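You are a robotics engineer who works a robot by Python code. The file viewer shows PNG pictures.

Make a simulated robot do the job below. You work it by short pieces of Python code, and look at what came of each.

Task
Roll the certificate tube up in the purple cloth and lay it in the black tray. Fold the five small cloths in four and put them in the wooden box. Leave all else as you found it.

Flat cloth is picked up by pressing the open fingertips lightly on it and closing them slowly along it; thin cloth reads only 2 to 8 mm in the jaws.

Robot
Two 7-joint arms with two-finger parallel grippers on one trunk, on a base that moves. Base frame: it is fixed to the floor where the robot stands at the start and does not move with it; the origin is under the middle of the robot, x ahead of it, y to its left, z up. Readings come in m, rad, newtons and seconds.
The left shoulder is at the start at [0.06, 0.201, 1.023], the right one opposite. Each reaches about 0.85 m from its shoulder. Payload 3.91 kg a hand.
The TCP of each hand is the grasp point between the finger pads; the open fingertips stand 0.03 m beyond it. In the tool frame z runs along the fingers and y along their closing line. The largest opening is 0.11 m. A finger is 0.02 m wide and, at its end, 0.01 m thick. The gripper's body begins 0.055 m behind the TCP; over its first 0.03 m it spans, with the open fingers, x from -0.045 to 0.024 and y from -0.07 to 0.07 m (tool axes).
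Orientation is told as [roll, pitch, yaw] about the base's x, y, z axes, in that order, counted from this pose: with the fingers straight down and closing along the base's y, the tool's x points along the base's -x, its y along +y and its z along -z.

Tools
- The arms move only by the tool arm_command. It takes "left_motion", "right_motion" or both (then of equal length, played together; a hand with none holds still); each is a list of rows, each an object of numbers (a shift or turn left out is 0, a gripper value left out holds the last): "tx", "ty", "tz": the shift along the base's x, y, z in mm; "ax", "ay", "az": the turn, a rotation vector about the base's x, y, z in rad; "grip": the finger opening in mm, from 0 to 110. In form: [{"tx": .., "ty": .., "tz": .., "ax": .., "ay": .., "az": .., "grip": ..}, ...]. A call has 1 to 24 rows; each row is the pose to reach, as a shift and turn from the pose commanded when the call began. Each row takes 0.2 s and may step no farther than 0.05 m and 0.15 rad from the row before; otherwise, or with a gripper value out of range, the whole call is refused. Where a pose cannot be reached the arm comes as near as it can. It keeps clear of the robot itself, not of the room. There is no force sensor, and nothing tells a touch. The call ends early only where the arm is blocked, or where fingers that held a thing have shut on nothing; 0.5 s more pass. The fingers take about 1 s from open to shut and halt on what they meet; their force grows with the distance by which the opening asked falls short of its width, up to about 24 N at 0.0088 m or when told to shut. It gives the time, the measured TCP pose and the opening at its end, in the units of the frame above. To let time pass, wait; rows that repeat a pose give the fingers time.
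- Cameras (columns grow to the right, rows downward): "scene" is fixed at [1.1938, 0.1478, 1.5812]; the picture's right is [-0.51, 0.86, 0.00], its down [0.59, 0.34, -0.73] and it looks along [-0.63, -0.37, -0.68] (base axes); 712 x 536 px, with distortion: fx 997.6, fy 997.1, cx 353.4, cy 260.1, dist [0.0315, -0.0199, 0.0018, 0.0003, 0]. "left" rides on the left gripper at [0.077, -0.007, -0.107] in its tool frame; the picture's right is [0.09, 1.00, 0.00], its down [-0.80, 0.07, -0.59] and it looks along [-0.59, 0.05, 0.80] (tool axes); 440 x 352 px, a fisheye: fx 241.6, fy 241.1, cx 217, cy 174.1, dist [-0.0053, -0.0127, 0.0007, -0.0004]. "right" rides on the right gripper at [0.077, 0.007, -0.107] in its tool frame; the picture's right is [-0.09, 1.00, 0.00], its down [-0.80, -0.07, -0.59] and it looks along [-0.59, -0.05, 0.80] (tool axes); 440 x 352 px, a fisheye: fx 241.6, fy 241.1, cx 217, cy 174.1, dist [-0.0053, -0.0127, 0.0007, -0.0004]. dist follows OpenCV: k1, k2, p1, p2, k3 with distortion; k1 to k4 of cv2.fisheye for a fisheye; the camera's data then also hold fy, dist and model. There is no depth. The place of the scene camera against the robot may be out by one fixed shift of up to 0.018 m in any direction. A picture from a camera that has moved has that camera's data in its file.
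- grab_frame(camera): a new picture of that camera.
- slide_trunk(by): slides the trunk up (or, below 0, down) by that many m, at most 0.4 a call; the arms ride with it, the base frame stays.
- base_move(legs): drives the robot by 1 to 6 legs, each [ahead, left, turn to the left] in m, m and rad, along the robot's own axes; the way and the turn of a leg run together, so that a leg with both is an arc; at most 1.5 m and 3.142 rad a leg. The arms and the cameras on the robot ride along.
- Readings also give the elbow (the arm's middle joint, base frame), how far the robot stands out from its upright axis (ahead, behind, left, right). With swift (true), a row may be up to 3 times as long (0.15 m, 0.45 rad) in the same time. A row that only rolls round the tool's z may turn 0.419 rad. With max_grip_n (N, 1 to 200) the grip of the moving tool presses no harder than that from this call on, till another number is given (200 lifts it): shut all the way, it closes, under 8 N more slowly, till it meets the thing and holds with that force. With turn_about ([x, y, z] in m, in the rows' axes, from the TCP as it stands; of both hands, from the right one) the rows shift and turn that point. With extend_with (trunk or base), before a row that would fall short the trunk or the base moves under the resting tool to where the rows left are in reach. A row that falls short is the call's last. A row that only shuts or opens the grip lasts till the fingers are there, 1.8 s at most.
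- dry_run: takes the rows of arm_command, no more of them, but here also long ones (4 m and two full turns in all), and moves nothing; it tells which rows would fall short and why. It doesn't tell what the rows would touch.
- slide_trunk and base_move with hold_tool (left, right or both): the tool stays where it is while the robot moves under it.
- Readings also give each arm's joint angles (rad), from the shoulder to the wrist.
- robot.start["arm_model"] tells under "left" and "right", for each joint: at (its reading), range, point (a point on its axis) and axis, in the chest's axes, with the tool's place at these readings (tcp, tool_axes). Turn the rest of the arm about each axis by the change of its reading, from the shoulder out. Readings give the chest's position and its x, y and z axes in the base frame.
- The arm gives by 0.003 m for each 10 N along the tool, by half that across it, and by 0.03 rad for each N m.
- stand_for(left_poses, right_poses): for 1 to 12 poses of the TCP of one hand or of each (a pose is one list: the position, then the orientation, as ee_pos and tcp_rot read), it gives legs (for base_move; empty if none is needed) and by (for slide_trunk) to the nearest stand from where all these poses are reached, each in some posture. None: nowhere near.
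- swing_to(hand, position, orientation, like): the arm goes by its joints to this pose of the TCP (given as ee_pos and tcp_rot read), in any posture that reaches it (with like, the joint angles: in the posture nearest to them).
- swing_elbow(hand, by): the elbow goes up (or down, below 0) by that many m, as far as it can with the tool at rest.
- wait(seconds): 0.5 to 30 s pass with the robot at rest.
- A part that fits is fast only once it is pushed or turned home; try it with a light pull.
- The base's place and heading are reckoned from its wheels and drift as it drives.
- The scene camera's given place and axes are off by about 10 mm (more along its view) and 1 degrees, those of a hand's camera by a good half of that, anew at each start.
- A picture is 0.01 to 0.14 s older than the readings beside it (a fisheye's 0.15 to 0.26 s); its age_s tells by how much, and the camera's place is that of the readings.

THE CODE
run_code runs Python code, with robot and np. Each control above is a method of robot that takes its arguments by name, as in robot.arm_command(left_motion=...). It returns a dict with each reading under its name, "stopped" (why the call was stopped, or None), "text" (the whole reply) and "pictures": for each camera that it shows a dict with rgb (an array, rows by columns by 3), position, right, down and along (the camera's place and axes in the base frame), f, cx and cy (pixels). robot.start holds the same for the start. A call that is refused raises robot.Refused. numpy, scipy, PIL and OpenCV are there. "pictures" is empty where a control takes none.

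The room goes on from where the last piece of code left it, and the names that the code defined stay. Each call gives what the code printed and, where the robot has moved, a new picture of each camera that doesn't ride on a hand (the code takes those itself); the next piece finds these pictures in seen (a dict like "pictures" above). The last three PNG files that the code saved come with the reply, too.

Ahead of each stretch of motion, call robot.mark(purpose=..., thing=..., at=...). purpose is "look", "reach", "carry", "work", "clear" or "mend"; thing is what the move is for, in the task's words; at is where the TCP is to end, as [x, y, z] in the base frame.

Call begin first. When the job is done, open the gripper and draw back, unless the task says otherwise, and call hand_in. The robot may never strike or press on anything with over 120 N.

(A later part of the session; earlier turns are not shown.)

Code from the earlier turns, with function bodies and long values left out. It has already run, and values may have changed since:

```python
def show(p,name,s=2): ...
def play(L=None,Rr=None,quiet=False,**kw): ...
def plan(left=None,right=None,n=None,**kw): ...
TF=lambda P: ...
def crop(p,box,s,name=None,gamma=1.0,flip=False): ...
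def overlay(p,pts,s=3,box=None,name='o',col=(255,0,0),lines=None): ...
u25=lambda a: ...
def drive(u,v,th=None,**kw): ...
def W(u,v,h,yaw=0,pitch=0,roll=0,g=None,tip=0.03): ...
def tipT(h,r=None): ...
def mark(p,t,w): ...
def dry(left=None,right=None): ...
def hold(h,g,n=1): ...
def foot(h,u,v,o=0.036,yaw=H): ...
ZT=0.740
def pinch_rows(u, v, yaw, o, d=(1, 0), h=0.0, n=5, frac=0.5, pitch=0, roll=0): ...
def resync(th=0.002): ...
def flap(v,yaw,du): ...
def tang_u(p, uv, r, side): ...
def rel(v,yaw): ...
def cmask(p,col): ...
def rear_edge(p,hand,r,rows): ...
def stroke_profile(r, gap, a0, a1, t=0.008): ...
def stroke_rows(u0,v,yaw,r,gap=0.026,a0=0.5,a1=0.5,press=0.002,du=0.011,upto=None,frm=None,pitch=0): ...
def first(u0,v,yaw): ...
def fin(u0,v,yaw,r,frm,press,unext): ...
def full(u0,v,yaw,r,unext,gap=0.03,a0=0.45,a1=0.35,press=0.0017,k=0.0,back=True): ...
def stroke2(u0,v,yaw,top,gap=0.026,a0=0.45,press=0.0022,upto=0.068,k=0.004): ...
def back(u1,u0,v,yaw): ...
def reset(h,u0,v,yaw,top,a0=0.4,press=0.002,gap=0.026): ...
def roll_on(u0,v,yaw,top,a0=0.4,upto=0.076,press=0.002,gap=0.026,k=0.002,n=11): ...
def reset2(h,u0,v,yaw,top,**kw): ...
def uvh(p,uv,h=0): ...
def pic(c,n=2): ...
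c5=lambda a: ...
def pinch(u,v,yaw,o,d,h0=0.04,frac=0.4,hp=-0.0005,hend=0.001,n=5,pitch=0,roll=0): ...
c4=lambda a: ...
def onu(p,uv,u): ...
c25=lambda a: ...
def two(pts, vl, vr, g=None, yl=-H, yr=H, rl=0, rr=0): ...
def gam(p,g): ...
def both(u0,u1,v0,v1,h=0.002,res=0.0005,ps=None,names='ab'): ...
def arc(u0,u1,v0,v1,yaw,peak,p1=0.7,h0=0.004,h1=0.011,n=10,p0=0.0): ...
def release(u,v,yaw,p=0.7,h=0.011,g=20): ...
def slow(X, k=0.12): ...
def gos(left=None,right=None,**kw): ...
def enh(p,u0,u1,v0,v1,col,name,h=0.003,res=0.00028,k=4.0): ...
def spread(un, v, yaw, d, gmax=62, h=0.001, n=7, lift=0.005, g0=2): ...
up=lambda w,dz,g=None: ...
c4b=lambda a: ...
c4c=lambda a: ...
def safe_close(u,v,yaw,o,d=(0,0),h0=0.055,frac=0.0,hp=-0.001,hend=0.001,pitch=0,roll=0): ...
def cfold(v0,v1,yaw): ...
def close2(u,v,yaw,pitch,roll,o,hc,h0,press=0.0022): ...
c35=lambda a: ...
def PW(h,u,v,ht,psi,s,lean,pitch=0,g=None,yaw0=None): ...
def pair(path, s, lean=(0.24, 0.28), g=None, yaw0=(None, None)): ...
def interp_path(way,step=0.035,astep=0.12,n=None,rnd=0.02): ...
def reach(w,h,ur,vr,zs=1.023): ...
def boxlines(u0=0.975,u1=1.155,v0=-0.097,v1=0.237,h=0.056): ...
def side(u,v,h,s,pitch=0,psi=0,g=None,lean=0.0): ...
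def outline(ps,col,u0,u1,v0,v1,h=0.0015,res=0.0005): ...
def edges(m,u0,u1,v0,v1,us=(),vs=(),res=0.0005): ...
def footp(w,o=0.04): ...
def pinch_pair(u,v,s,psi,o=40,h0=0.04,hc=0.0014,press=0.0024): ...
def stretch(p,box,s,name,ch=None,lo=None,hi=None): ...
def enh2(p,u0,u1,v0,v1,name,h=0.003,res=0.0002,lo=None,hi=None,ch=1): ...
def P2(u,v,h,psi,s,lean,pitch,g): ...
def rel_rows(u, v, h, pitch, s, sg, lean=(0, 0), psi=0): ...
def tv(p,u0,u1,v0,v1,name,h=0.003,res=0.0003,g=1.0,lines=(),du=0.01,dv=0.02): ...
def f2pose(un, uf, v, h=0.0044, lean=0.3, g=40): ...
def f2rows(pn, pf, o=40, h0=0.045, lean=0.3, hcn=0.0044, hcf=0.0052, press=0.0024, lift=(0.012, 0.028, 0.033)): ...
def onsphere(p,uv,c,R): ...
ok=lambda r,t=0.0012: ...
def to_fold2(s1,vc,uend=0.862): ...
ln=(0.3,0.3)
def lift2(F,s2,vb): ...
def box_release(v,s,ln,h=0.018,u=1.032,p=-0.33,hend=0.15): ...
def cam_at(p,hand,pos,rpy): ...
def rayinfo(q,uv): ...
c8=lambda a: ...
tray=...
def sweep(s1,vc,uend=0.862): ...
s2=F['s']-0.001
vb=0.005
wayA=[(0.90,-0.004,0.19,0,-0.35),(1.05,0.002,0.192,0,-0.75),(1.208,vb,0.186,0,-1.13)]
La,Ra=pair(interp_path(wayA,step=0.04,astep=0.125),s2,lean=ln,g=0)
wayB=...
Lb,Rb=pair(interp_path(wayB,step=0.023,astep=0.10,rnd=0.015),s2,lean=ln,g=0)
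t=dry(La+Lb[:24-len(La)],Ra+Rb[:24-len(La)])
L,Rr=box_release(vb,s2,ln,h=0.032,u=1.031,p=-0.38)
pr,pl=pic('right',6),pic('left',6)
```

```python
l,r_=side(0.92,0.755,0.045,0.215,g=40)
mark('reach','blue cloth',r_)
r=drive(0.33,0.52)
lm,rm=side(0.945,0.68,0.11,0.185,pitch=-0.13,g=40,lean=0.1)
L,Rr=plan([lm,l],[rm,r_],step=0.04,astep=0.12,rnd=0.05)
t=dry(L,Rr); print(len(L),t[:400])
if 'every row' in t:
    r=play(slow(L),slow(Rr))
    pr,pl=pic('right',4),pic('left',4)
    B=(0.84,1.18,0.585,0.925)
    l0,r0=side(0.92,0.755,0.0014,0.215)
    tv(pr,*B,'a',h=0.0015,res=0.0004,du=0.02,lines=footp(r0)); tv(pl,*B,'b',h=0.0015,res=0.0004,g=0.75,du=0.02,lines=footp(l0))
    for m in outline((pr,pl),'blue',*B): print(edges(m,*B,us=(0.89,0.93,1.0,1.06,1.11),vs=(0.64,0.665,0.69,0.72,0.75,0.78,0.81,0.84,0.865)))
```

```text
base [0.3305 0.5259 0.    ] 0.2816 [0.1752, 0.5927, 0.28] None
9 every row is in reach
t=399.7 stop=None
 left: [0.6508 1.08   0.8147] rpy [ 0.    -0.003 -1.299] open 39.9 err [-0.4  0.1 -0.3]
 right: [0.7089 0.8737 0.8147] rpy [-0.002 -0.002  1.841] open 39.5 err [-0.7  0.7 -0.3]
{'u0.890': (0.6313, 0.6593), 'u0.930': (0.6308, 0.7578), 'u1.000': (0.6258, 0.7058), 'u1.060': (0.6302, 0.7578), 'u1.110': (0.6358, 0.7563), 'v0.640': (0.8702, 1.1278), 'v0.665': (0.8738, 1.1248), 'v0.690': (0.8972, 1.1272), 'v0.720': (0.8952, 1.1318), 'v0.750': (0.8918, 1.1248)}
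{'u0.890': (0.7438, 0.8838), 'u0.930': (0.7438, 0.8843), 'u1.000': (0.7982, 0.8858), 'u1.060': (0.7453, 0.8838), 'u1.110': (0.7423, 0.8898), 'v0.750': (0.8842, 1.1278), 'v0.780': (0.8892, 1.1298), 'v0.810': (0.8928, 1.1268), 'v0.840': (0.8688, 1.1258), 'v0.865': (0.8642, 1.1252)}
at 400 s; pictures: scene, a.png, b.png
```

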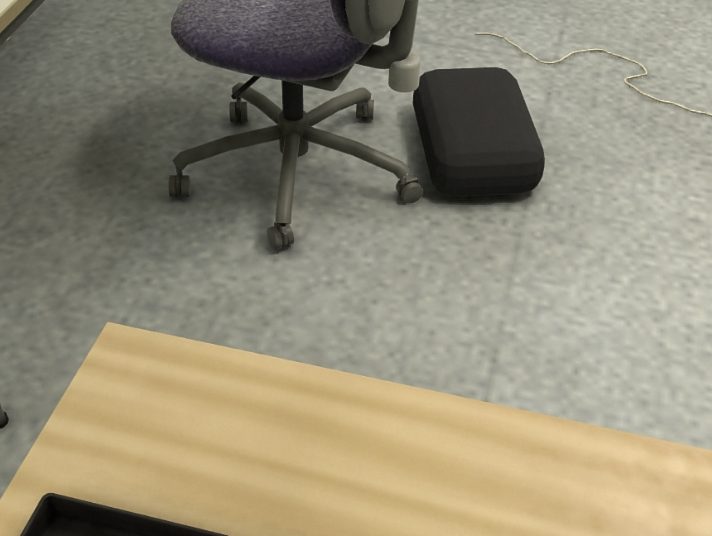

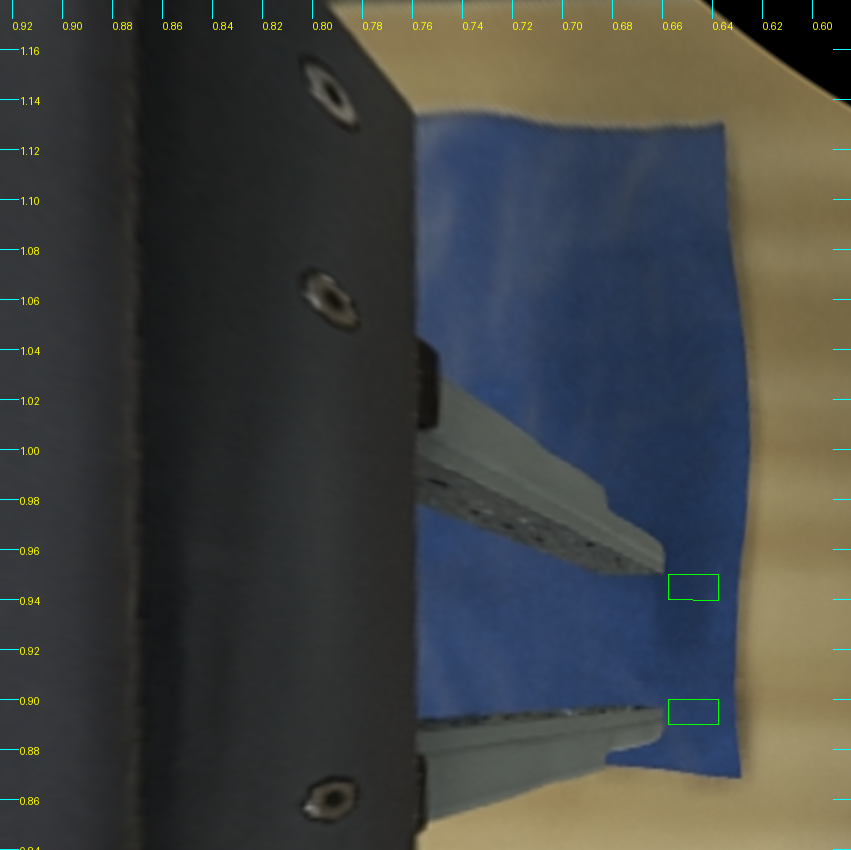

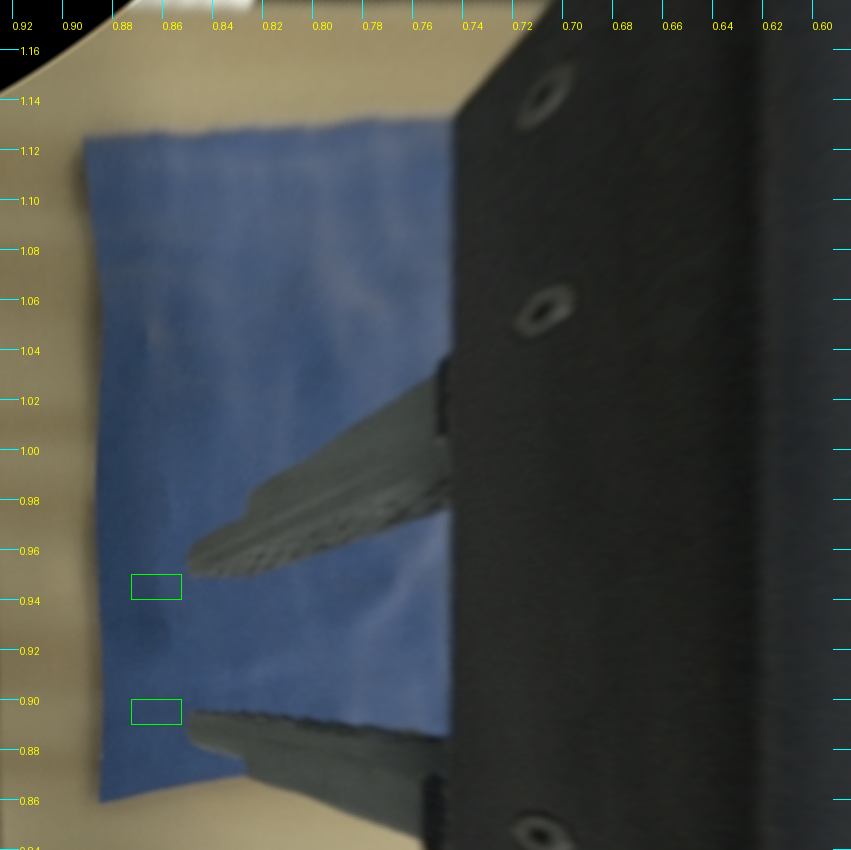

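```python
hp=-0.0004
path=[(0.912,0.757,0.022,0,0,40),(0.908,0.757,0.008,0,0,40),(0.907,0.757,0.002,0,0,40),(0.907,0.757,hp,0,0,40)]+[(u,0.757,hp,0,0,40) for u in (0.901,0.887,0.869,0.851,0.833,0.817,0.807)]+[(0.806,0.757,0.004,0,0,40),(0.809,0.757,0.018,0,0,40),(0.835,0.757,0.036,0,0,40),(0.872,0.757,0.044,0,0,40),(0.895,0.757,0.045,0,0,40)]
L,Rr=pair(path,0.212,lean=(0,0))
t=dry(L,Rr); print(len(L),t[:300])
if 'every row' in t:
    mark('work','blue cloth',Rr[10])
    r=play(slow(L),slow(Rr))
    pr,pl=pic('right',4),pic('left',4)
    B=(0.74,1.08,0.585,0.925)
    tv(pr,*B,'a',h=0.0015,res=0.0004,du=0.02); tv(pl,*B,'b',h=0.0015,res=0.0004,g=0.75,du=0.02)
    for m in outline((pr,pl),'blue',*B): print(edges(m,*B,us=(0.79,0.83,0.875,0.92,0.96,1.01),vs=(0.645,0.665,0.69,0.72,0.75,0.78,0.81,0.84,0.87)))
```

```text
16 every row is in reach
t=403.6 stop=None
 left: [0.6267 1.0737 0.8149] rpy [ 0.    -0.003 -1.299] open 39.9 err [-0.3  0.1 -0.1]
 right: [0.6843 0.8692 0.8149] rpy [-0.002 -0.002  1.841] open 39.5 err [-0.3 -0.4 -0.1]
{'u0.790': (0.6308, 0.7608), 'u0.830': (0.6308, 0.7423), 'u0.875': (0.6273, 0.7603), 'u0.920': (0.6262, 0.7603), 'u0.960': (0.6298, 0.6858), 'u1.010': (0.6353, 0.7508), 'v0.645': (0.7728, 1.0298), 'v0.665': (0.7763, 1.0283), 'v0.690': (0.7768, 1.0288), 'v0.720': (0.7763, 1.0323), 'v0.750': (0.7748, 1.0278)}
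{'u0.790': (0.7443, 0.8848), 'u0.830': (0.7898, 0.8858), 'u0.875': (0.7483, 0.8873), 'u0.920': (0.7448, 0.8863), 'u0.960': (0.8232, 0.8848), 'u1.010': (0.7478, 0.8908), 'v0.750': (0.7752, 1.0312), 'v0.780': (0.7743, 1.0308), 'v0.810': (0.7728, 1.0278), 'v0.840': (0.7703, 1.0252), 'v0.870': (0.7648, 1.0238)}
at 404 s; pictures: scene, a.png, b.png
```

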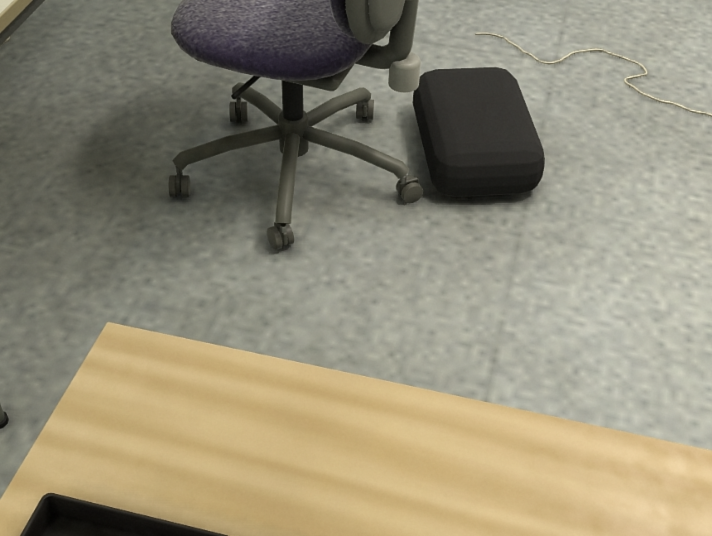

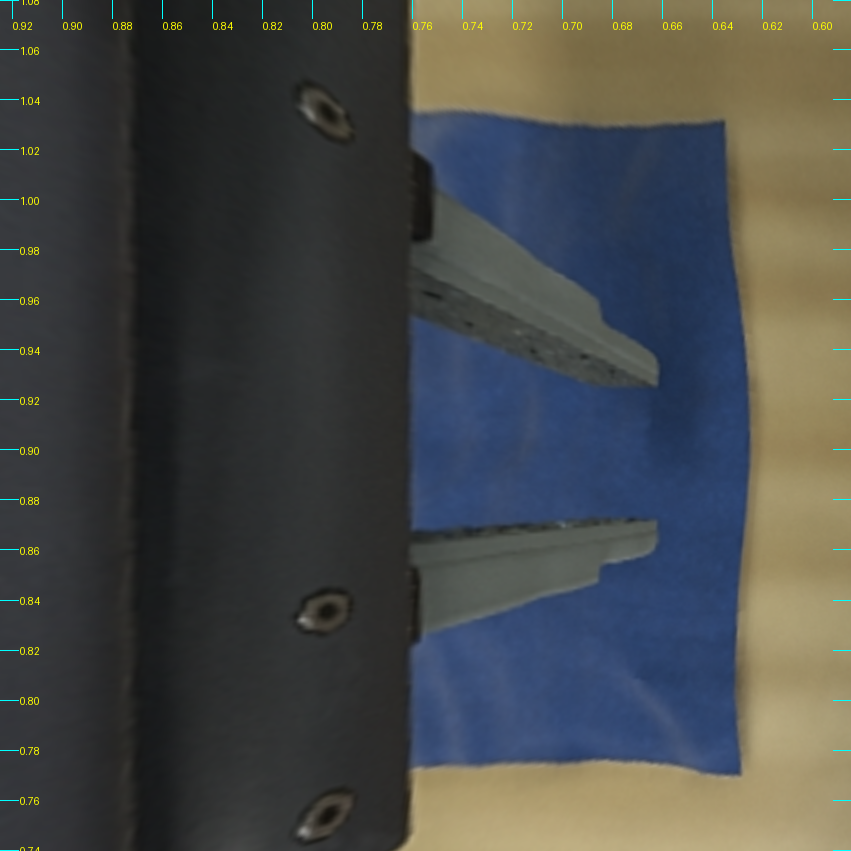

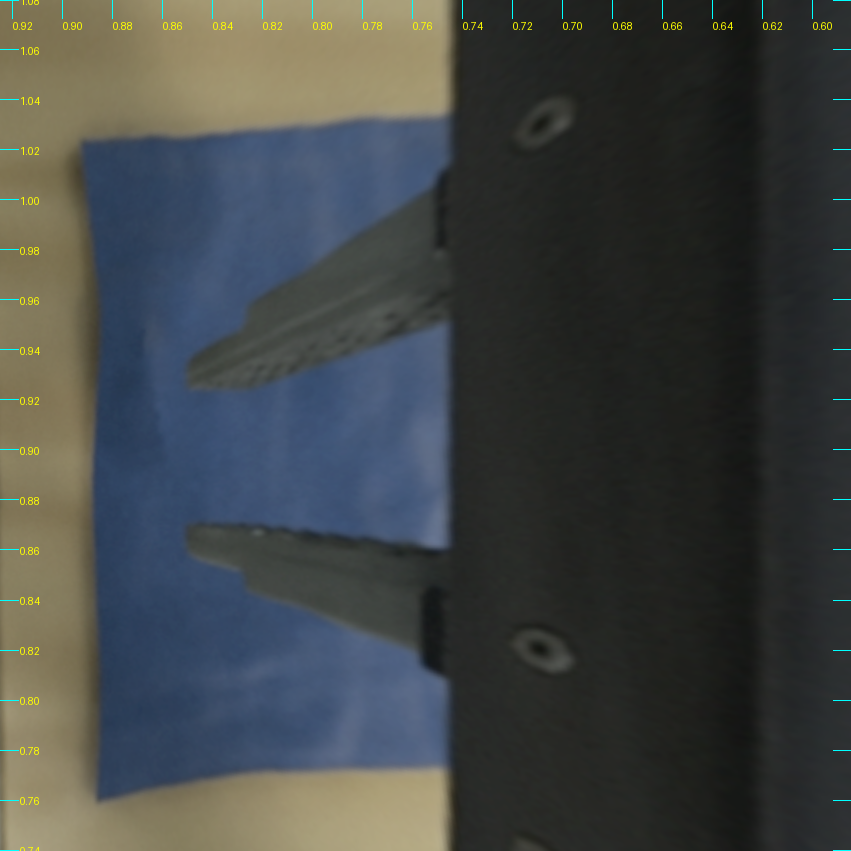

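```python
bc=dict(u=0.8974,v=0.7562,s=0.2215,psi=0.032)
L,Rr=pinch_pair(bc['u'],bc['v'],bc['s'],bc['psi'],h0=0.045)
L2,R2=pair([(bc['u'],bc['v'],h,bc['psi'],0,0) for h in (0.012,0.028,0.031)],bc['s'],lean=(0,0))
mark('reach','blue cloth',Rr[-1])
r=play(L+L2,Rr+R2)
pr,pl=pic('right',3),pic('left',3)
show(pr,'a',2); show(gam(pl,0.75),'b',2)
```

```text
t=408.1 stop=None
 left: [0.6246 1.0771 0.8009] rpy [ 0.004 -0.002 -1.267] open 2.3 err [-0.3  0.1 -0.1]
 right: [0.6914 0.8662 0.8012] rpy [-0.002  0.002  1.878] open 2.3 err [-0.4  0.3  0.2]
at 408 s; pictures: scene, a.png, b.png
```

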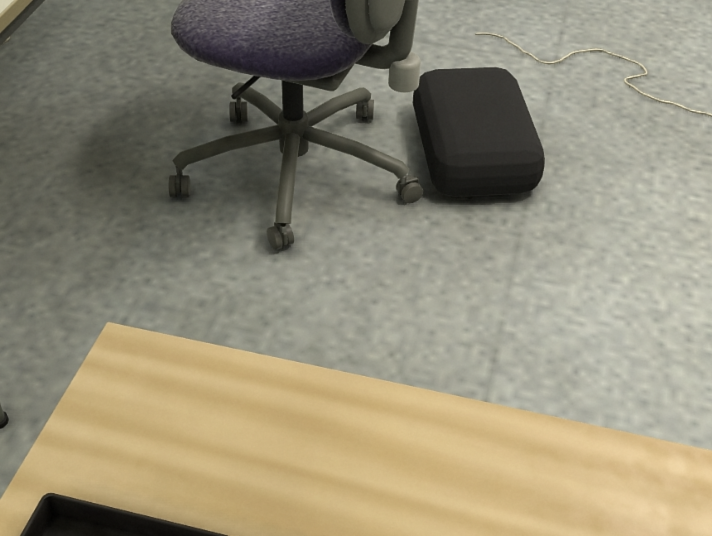

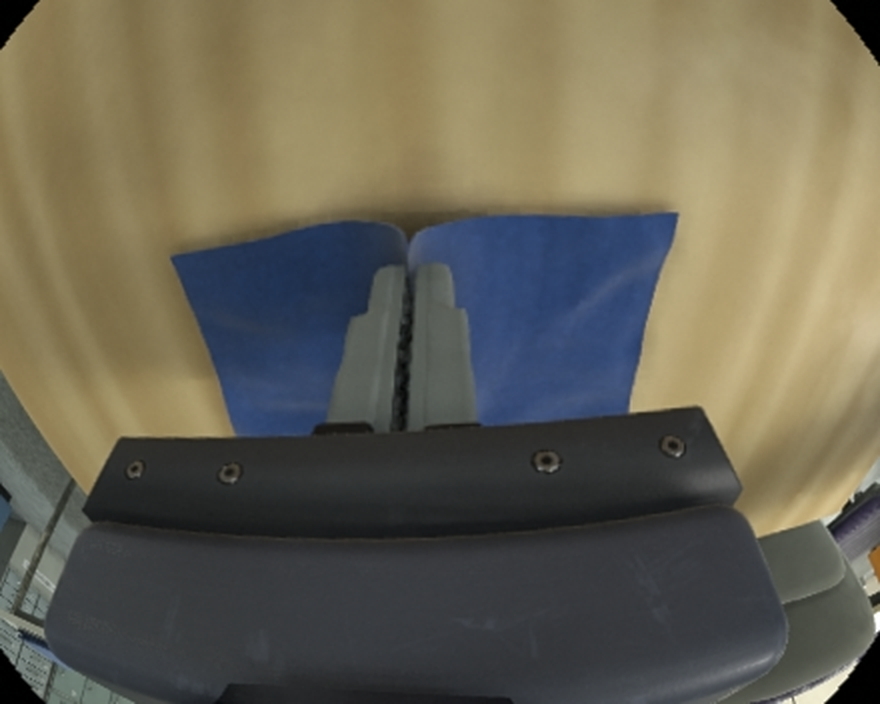

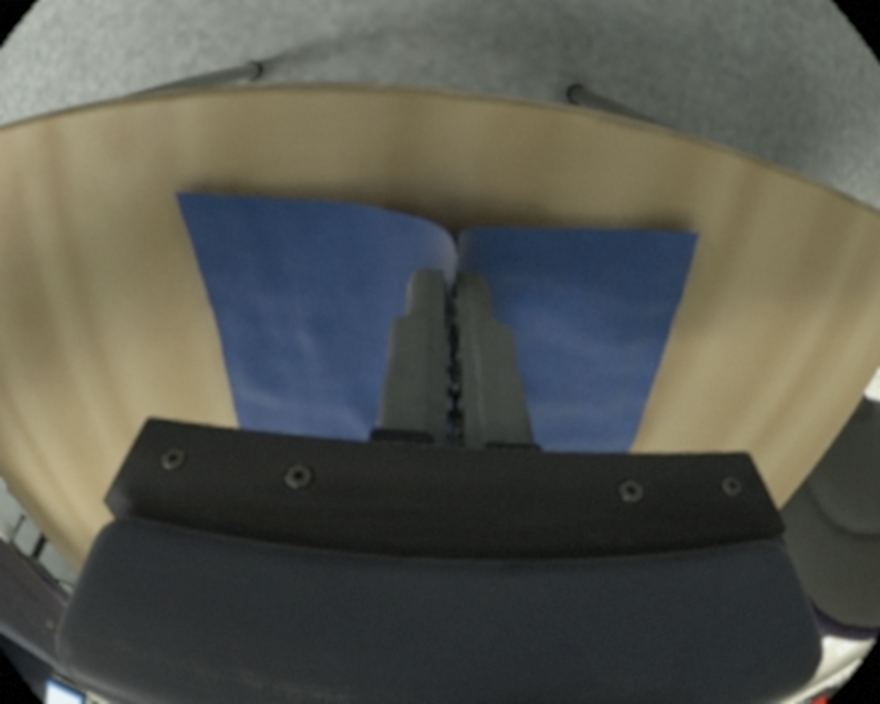

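```python
s1=bc['s']-0.001
way=[(bc['u'],bc['v'],0.031,bc['psi'],0),(bc['u']-0.003,bc['v']-0.002,0.125,bc['psi'],0.0),(0.82,0.69,0.152,0.025,0.08),(0.656,0.563,0.147,0.006,0.25)]
L,Rr=pair(interp_path(way,step=0.034,astep=0.1,rnd=0.025),s1,lean=(0,0),g=0)
t=dry(L,Rr); print(len(L),t[:200])
if 'every row' in t:
    mark('work','blue cloth',Rr[-1])
    r=play(L,Rr)
    if ok(r):
        mark('carry','blue cloth',TF([0.66,-0.06,ZT+0.175]))
        r=drive(0.33,0.018)
    print(tipT('left'),tipT('right'),r['left_opening'],r['right_opening'])
    pr,pl=pic('right',3),pic('left',3)
    overlay(pr,None,s=2,name='a',lines=boxlines(u1=1.164)+tray,col=(255,0,0)); overlay(gam(pl,0.75),None,s=2,name='b',lines=boxlines(u1=1.164)+tray,col=(255,0,0))
```

```text
13 every row is in reach
t=411.9 stop=None
 left: [0.4548 0.829  0.9158] rpy [-0.25  -0.002 -1.288] open 2.3 err [-0.2  1.  -0.3]
 right: [0.5161 0.6167 0.9159] rpy [0.251 0.002 1.853] open 2.3 err [-0.1  0.6 -0.2]
base [0.3317 0.0342 0.    ] 0.2789 [0.3106, 0.1217, 0.275] None
[0.65810163 0.18074538 0.14663276] [ 0.65894038 -0.04015774  0.14693269] 0.0023 0.0023
at 415 s; pictures: scene, a.png, b.png
```

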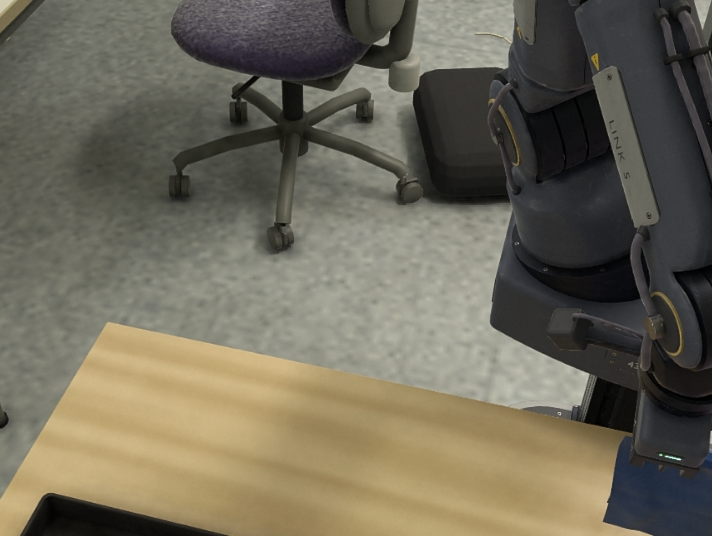

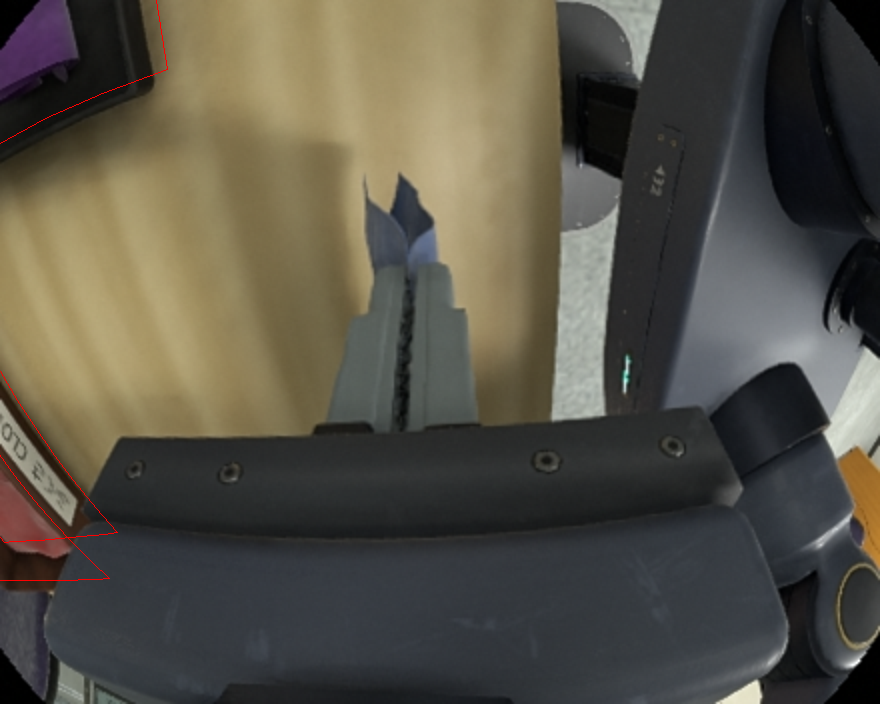

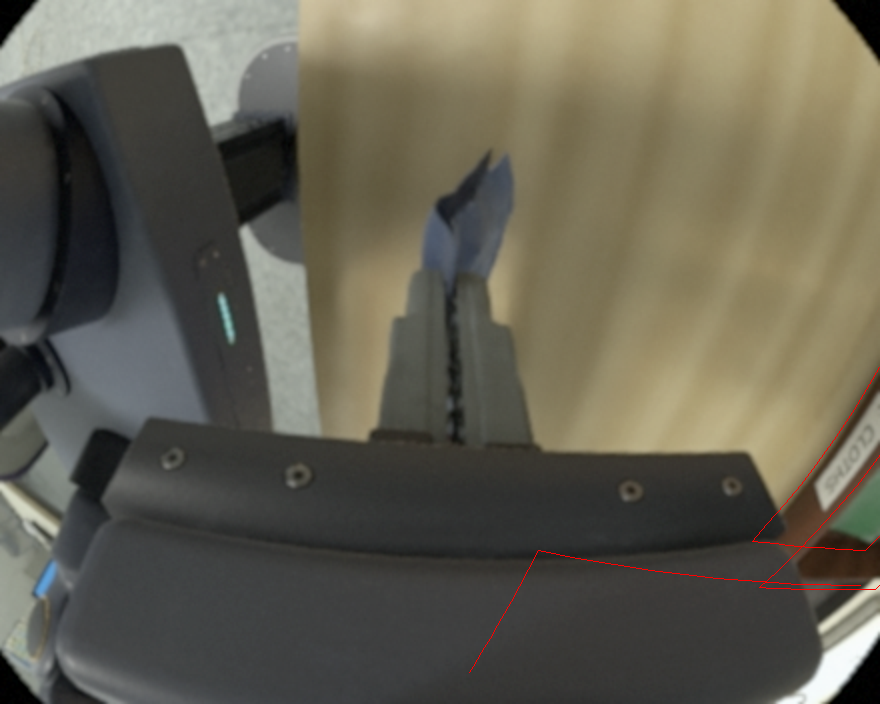

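```python
vc=0.068
Lb,Rb=sweep(s1,vc)
t=dry(Lb,Rb); print(len(Lb),t[:200])
if 'every row' in t:
    mark('work','blue cloth',Rb[-1])
    r=play(slow(Lb),slow(Rb))
    pr,pl=pic('right',8),pic('left',8)
    crop(pl,(100,75,240,222),6,'a',0.6); crop(pr,(195,75,340,215),6,'b',0.65)
    B=(0.70,0.93,-0.10,0.24)
    for m in outline((pr,pl),'blue',*B,h=0.003): print(edges(m,*B,vs=[vc+x for x in (-0.115,-0.09,-0.06,-0.03,0,0.03,0.06,0.09,0.115)]))
```

```text
13 every row is in reach
t=418.2 stop=None
 left: [0.795  0.409  0.7785] rpy [-0.466  0.005 -1.295] open 2.3 err [ 0.7 -0.3 -0.2]
 right: [0.8551 0.1967 0.7783] rpy [0.468 0.004 1.845] open 2.3 err [ 0.9 -0.4 -0.4]
{'v-0.047': (0.7538, 0.8498), 'v-0.022': (0.7603, 0.8398), 'v0.008': (0.7578, 0.8382), 'v0.038': (0.7552, 0.8368), 'v0.068': (0.7558, 0.7778)}
{'v0.068': (0.7572, 0.7878), 'v0.098': (0.7552, 0.8318), 'v0.128': (0.7583, 0.8352), 'v0.158': (0.7592, 0.8392), 'v0.183': (0.7558, 0.8558)}
at 418 s; pictures: scene, a.png, b.png
```

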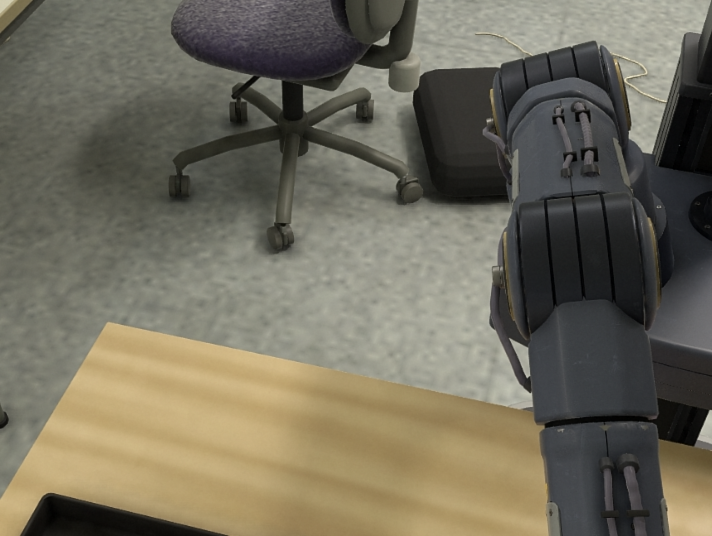

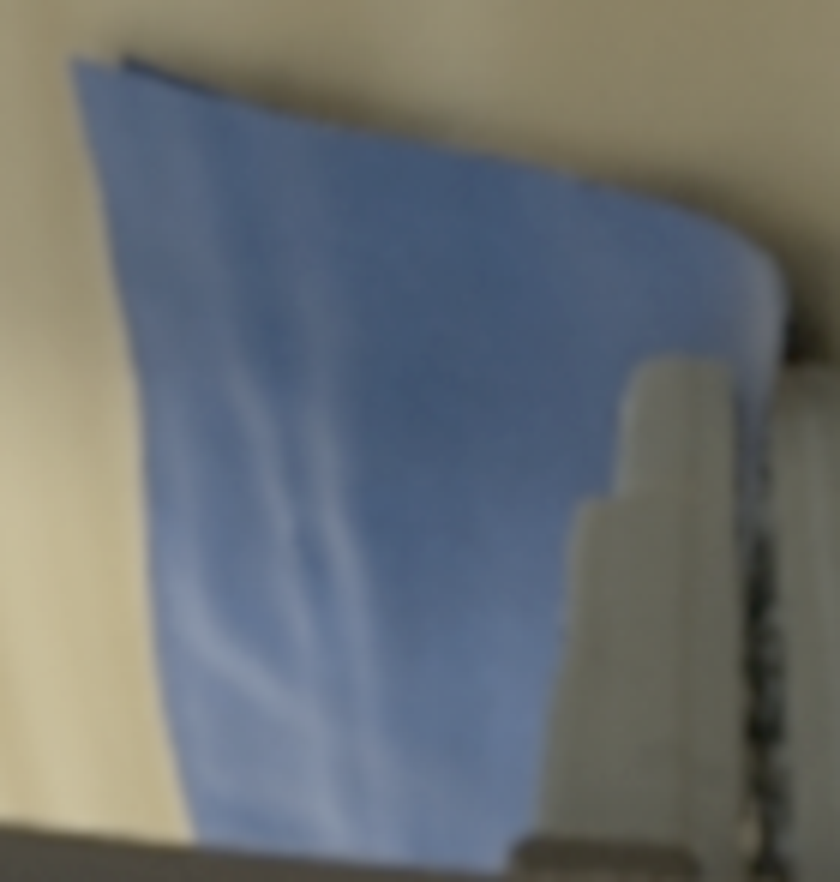

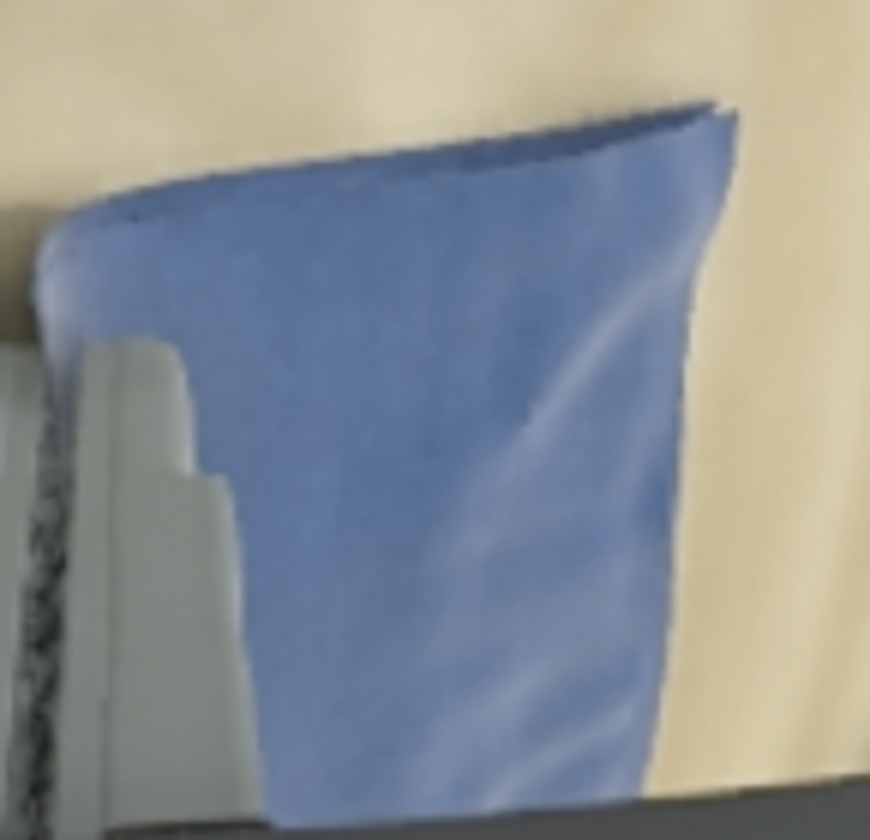

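```python
L,Rr=to_fold2(s1,vc)
t=dry(L,Rr); print(len(L),t[:200])
if 'every row' in t:
    mark('clear','blue cloth',Rr[3]); r=play(L[:4],Rr[:4],quiet=True)
    mark('reach','blue cloth',Rr[-1]); r=play(L[4:],Rr[4:])
    pr,pl=pic('right',10),pic('left',10)
    show(gam(pr,0.8),'c',2)
    l,r_=f2pose(0.750,0.874,vc)
    tv(pr,0.73,0.91,-0.08,0.22,'a',g=0.7,lines=footp(r_)+footp(l)); tv(pl,0.73,0.91,-0.08,0.22,'b',h=0.005,g=0.6,lines=footp(r_)+footp(l))
```

```text
19 every row is in reach
t=423.1 stop=None
 left: [0.8335 0.305  0.8129] rpy [ 0.    -0.3   -2.866] open 39.1 err [ 0.3 -0.7 -0.8]
 right: [0.7031 0.2683 0.8132] rpy [-0.002 -0.3    0.276] open 39.1 err [ 0.6 -0.6 -0.5]
at 423 s; pictures: scene, c.png, a.png, b.png
```

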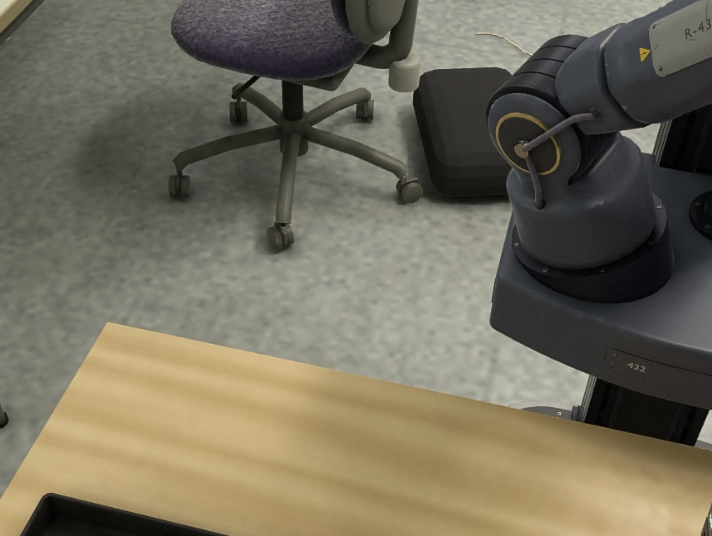

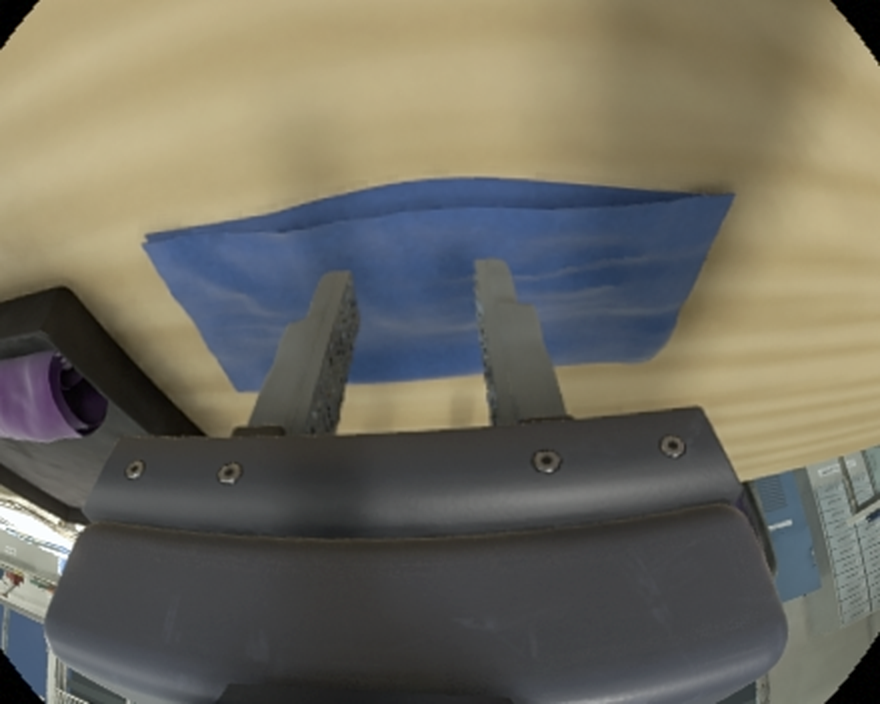

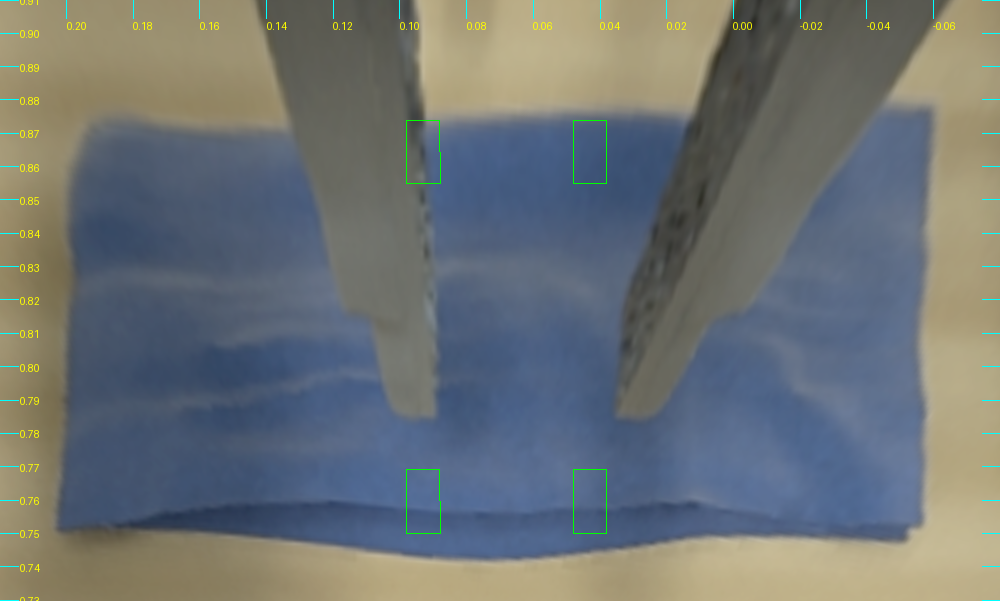

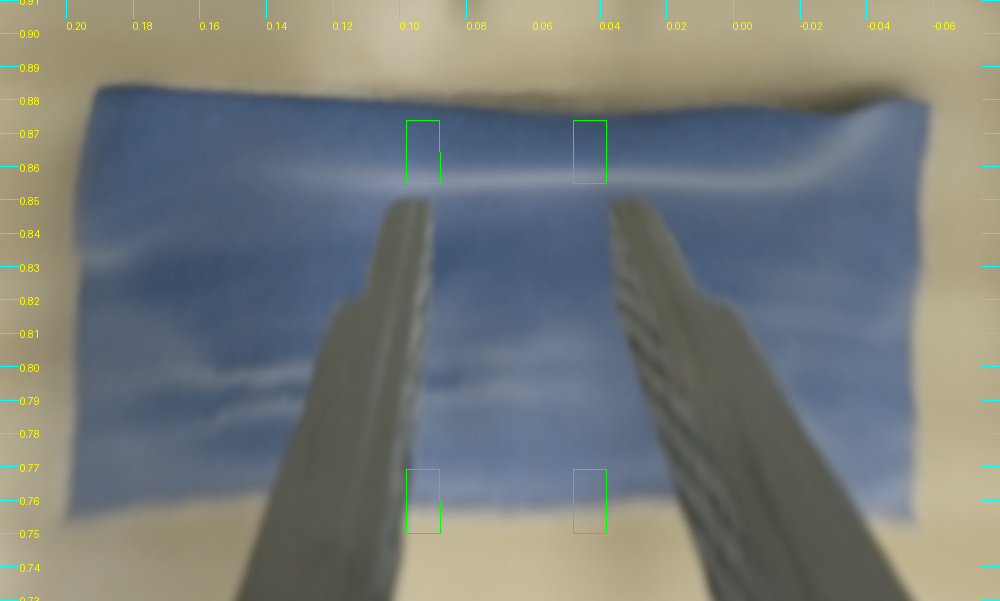

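```python
L,Rr,F=f2rows((0.7497,0.0725),(0.8762,0.0665),hcf=0.0048)
print(F,len(L))
t=dry(L,Rr); print(t[:200])
if 'every row' in t:
    mark('reach','blue cloth',Rr[-4])
    r=play(L,Rr)
    pr,pl=pic('right',6),pic('left',6)
    show(gam(pr,0.8),'a',2); show(gam(pl,0.7),'b',2)
```

```text
{'u': np.float64(0.8129500000000001), 'v': np.float64(0.0695), 'psi': np.float64(-1.6181916366468576), 's': np.float64(0.10753548276922745), 'lean': 0.3} 14
every row is in reach
t=432.2 stop=None
 left: [0.8248 0.3012 0.8017] rpy [ 0.004 -0.304 -2.916] open 2.7 err [ 0.3 -0.6  0. ]
 right: [0.7028 0.2725 0.8017] rpy [ 0.002 -0.3    0.222] open 4.9 err [ 0.3 -1.   0. ]
at 432 s; pictures: scene, a.png, b.png
```

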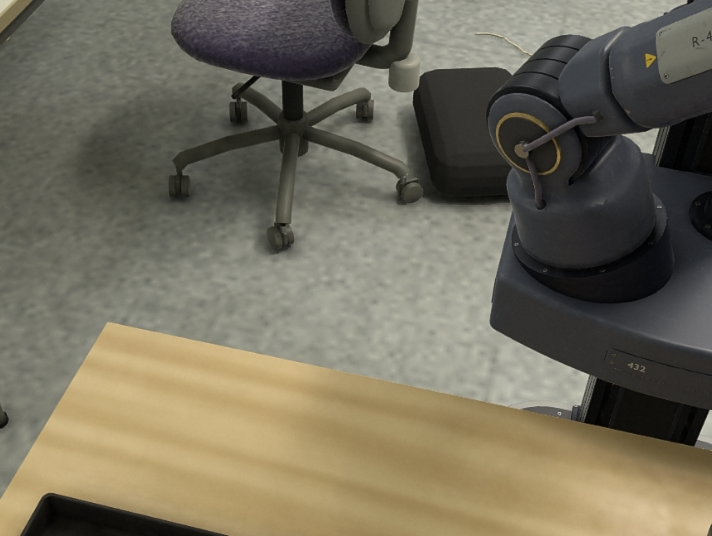

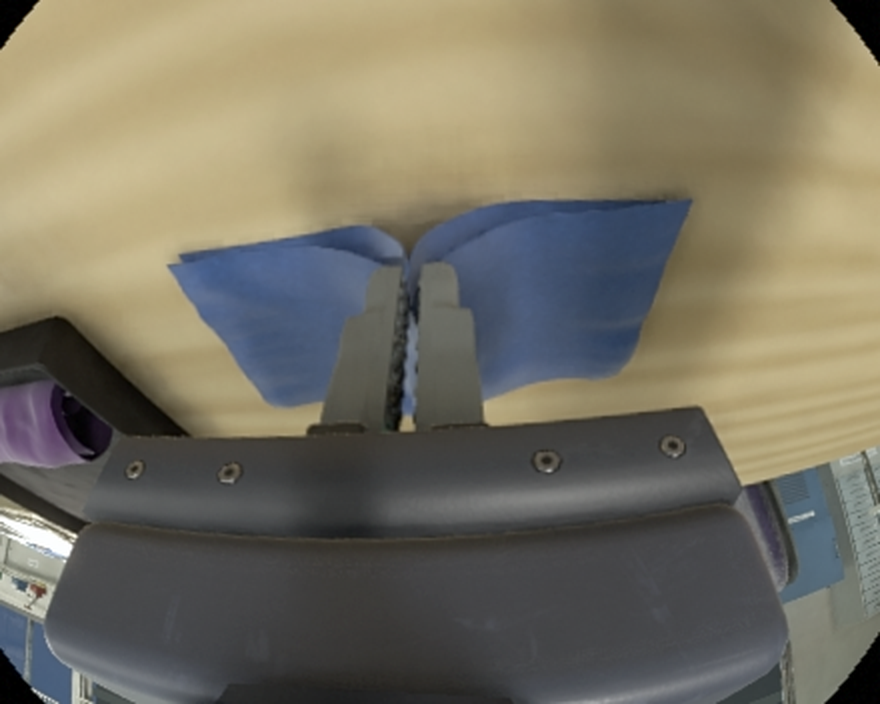

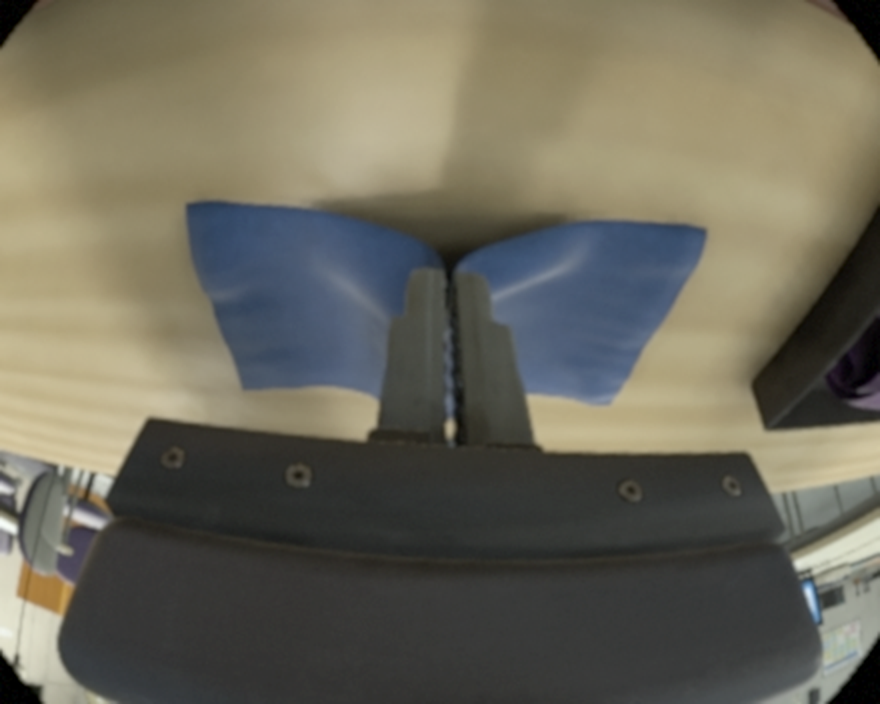

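```python
s2=F['s']-0.001; vb=0.02
L,Rr=lift2(F,s2,vb)
t=dry(L,Rr); print(len(L),t[:200])
if 'every row' in t:
    mark('work','blue cloth',Rr[-1])
    r=play(slow(L),slow(Rr))
    pr,pl=pic('right',6),pic('left',6)
    bl=boxlines(u0=0.985,u1=1.174,v0=-0.072,v1=0.262)
    overlay(gam(pr,0.7),None,s=2.5,name='a',lines=bl,col=(255,0,0)); overlay(gam(pl,0.65),None,s=2.5,name='b',lines=bl,col=(255,0,0))
```

```text
17 every row is in reach
t=436.5 stop=None
 left: [0.8347 0.3203 0.9568] rpy [ 0.365 -0.281 -1.4  ] open 2.7 err [ 0.3 -0.5 -0.1]
 right: [0.8687 0.2002 0.9568] rpy [-0.367 -0.286  1.955] open 4.6 err [ 0.5 -1.  -0.1]
at 437 s; pictures: scene, a.png, b.png
```

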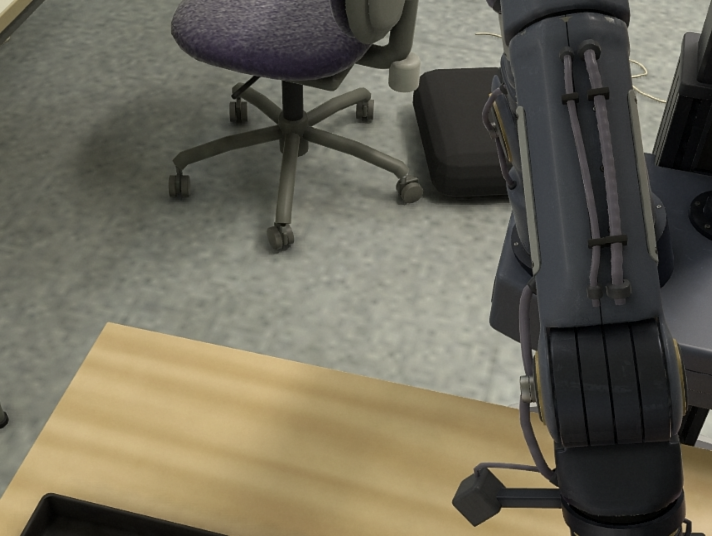

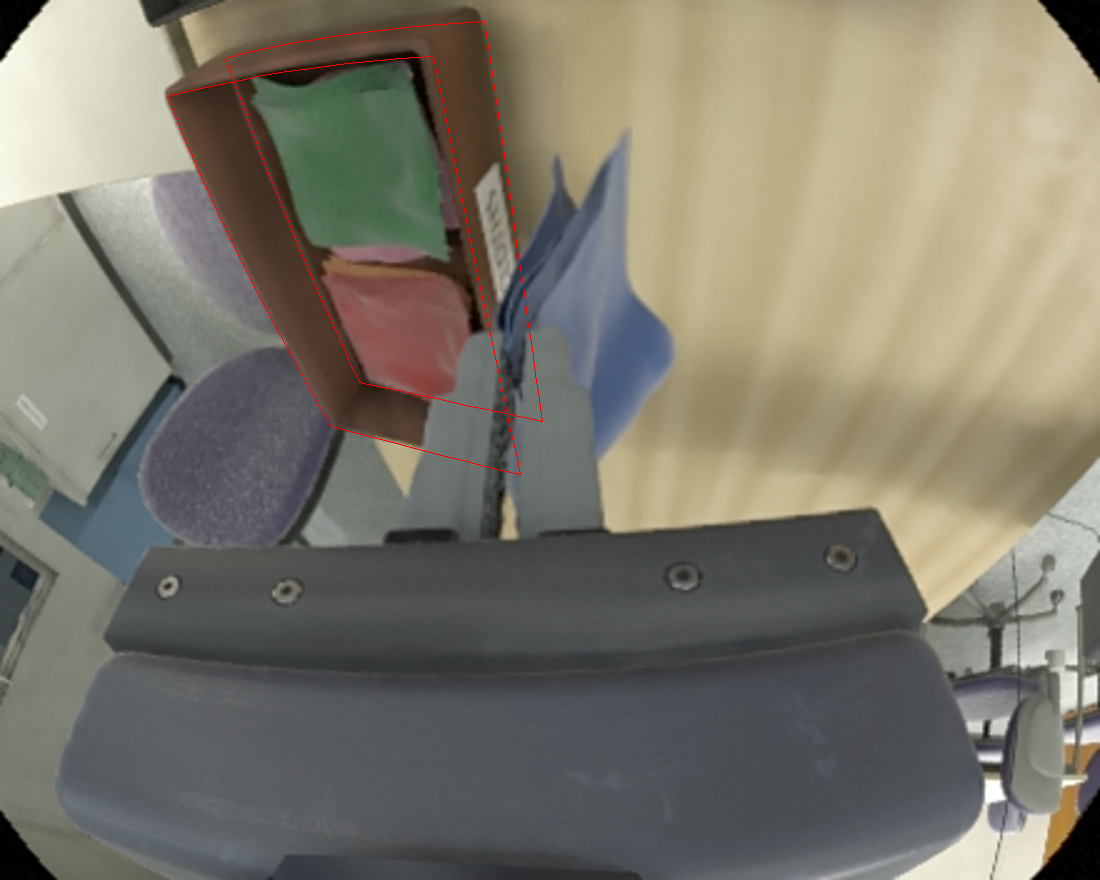

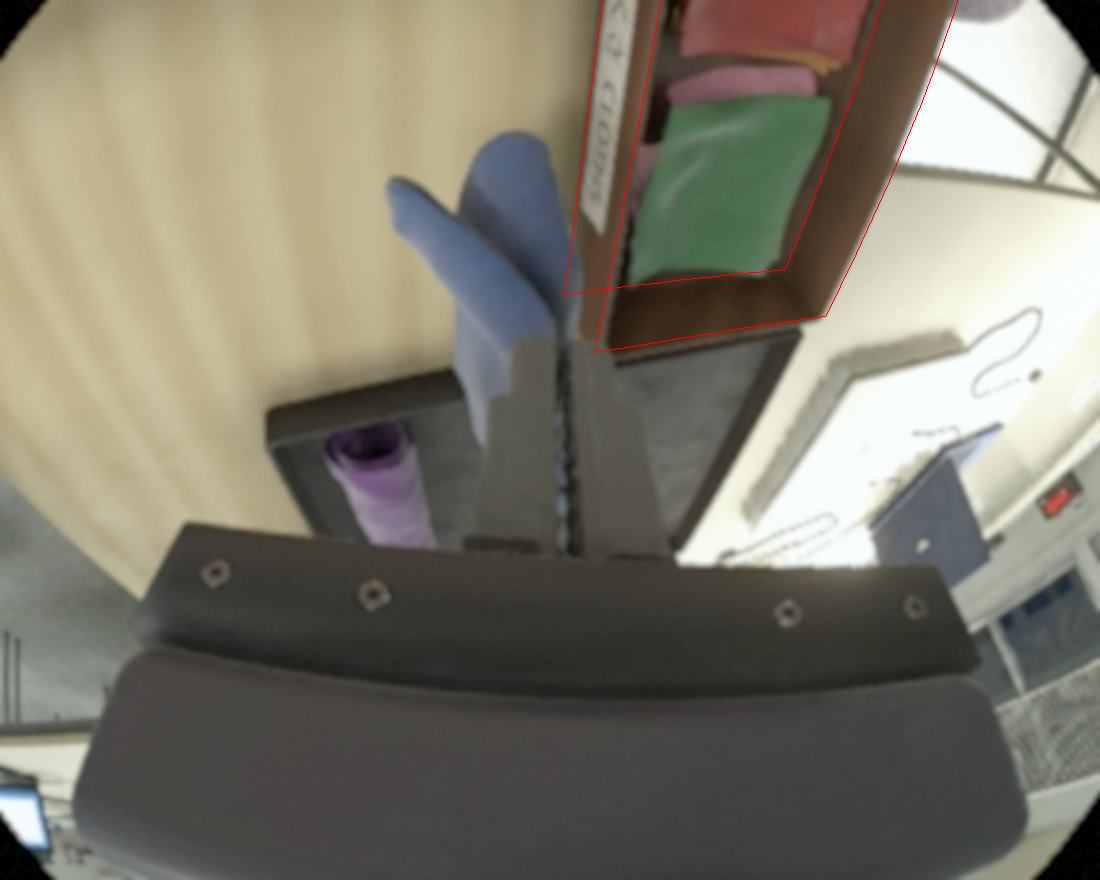

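```python
vb=0.017
wayA=[(0.90,0.02,0.19,0,-0.35),(1.055,0.018,0.192,0,-0.77),(1.215,vb,0.186,0,-1.16)]
La,Ra=pair(interp_path(wayA,step=0.04,astep=0.125),s2,lean=ln,g=0)
wayB=[(1.215,vb,0.186,0,-1.16),(1.222,vb,0.14,0,-1.16),(1.158,vb,0.107,0,-0.92),(1.088,vb,0.078,0,-0.62),(1.036,vb,0.042,0,-0.45)]
Lb,Rb=pair(interp_path(wayB,step=0.023,astep=0.10,rnd=0.015),s2,lean=ln,g=0)
t=dry(La+Lb[:24-len(La)],Ra+Rb[:24-len(La)]); print(len(La),len(Lb),t[:200])
if 'every row' in t:
    mark('carry','blue cloth',Rb[-1])
    r=play(La,Ra,quiet=True)
    if ok(r):
        r=play(slow(Lb),slow(Rb))
    pr,pl=pic('right',4),pic('left',4)
    show(gam(pr,0.7),'a',2.5); show(gam(pl,0.6),'b',2.5)
```

```text
9 13 every row is in reach
t=444.2 stop=None
 left: [0.9636 0.3538 0.8082] rpy [ 0.473 -0.271 -1.428] open 2.7 err [ 0.  -0.3  0.4]
 right: [0.9972 0.234  0.8081] rpy [-0.47  -0.269  1.979] open 2.7 err [-0.1 -0.5  0.3]
at 444 s; pictures: scene, a.png, b.png
```

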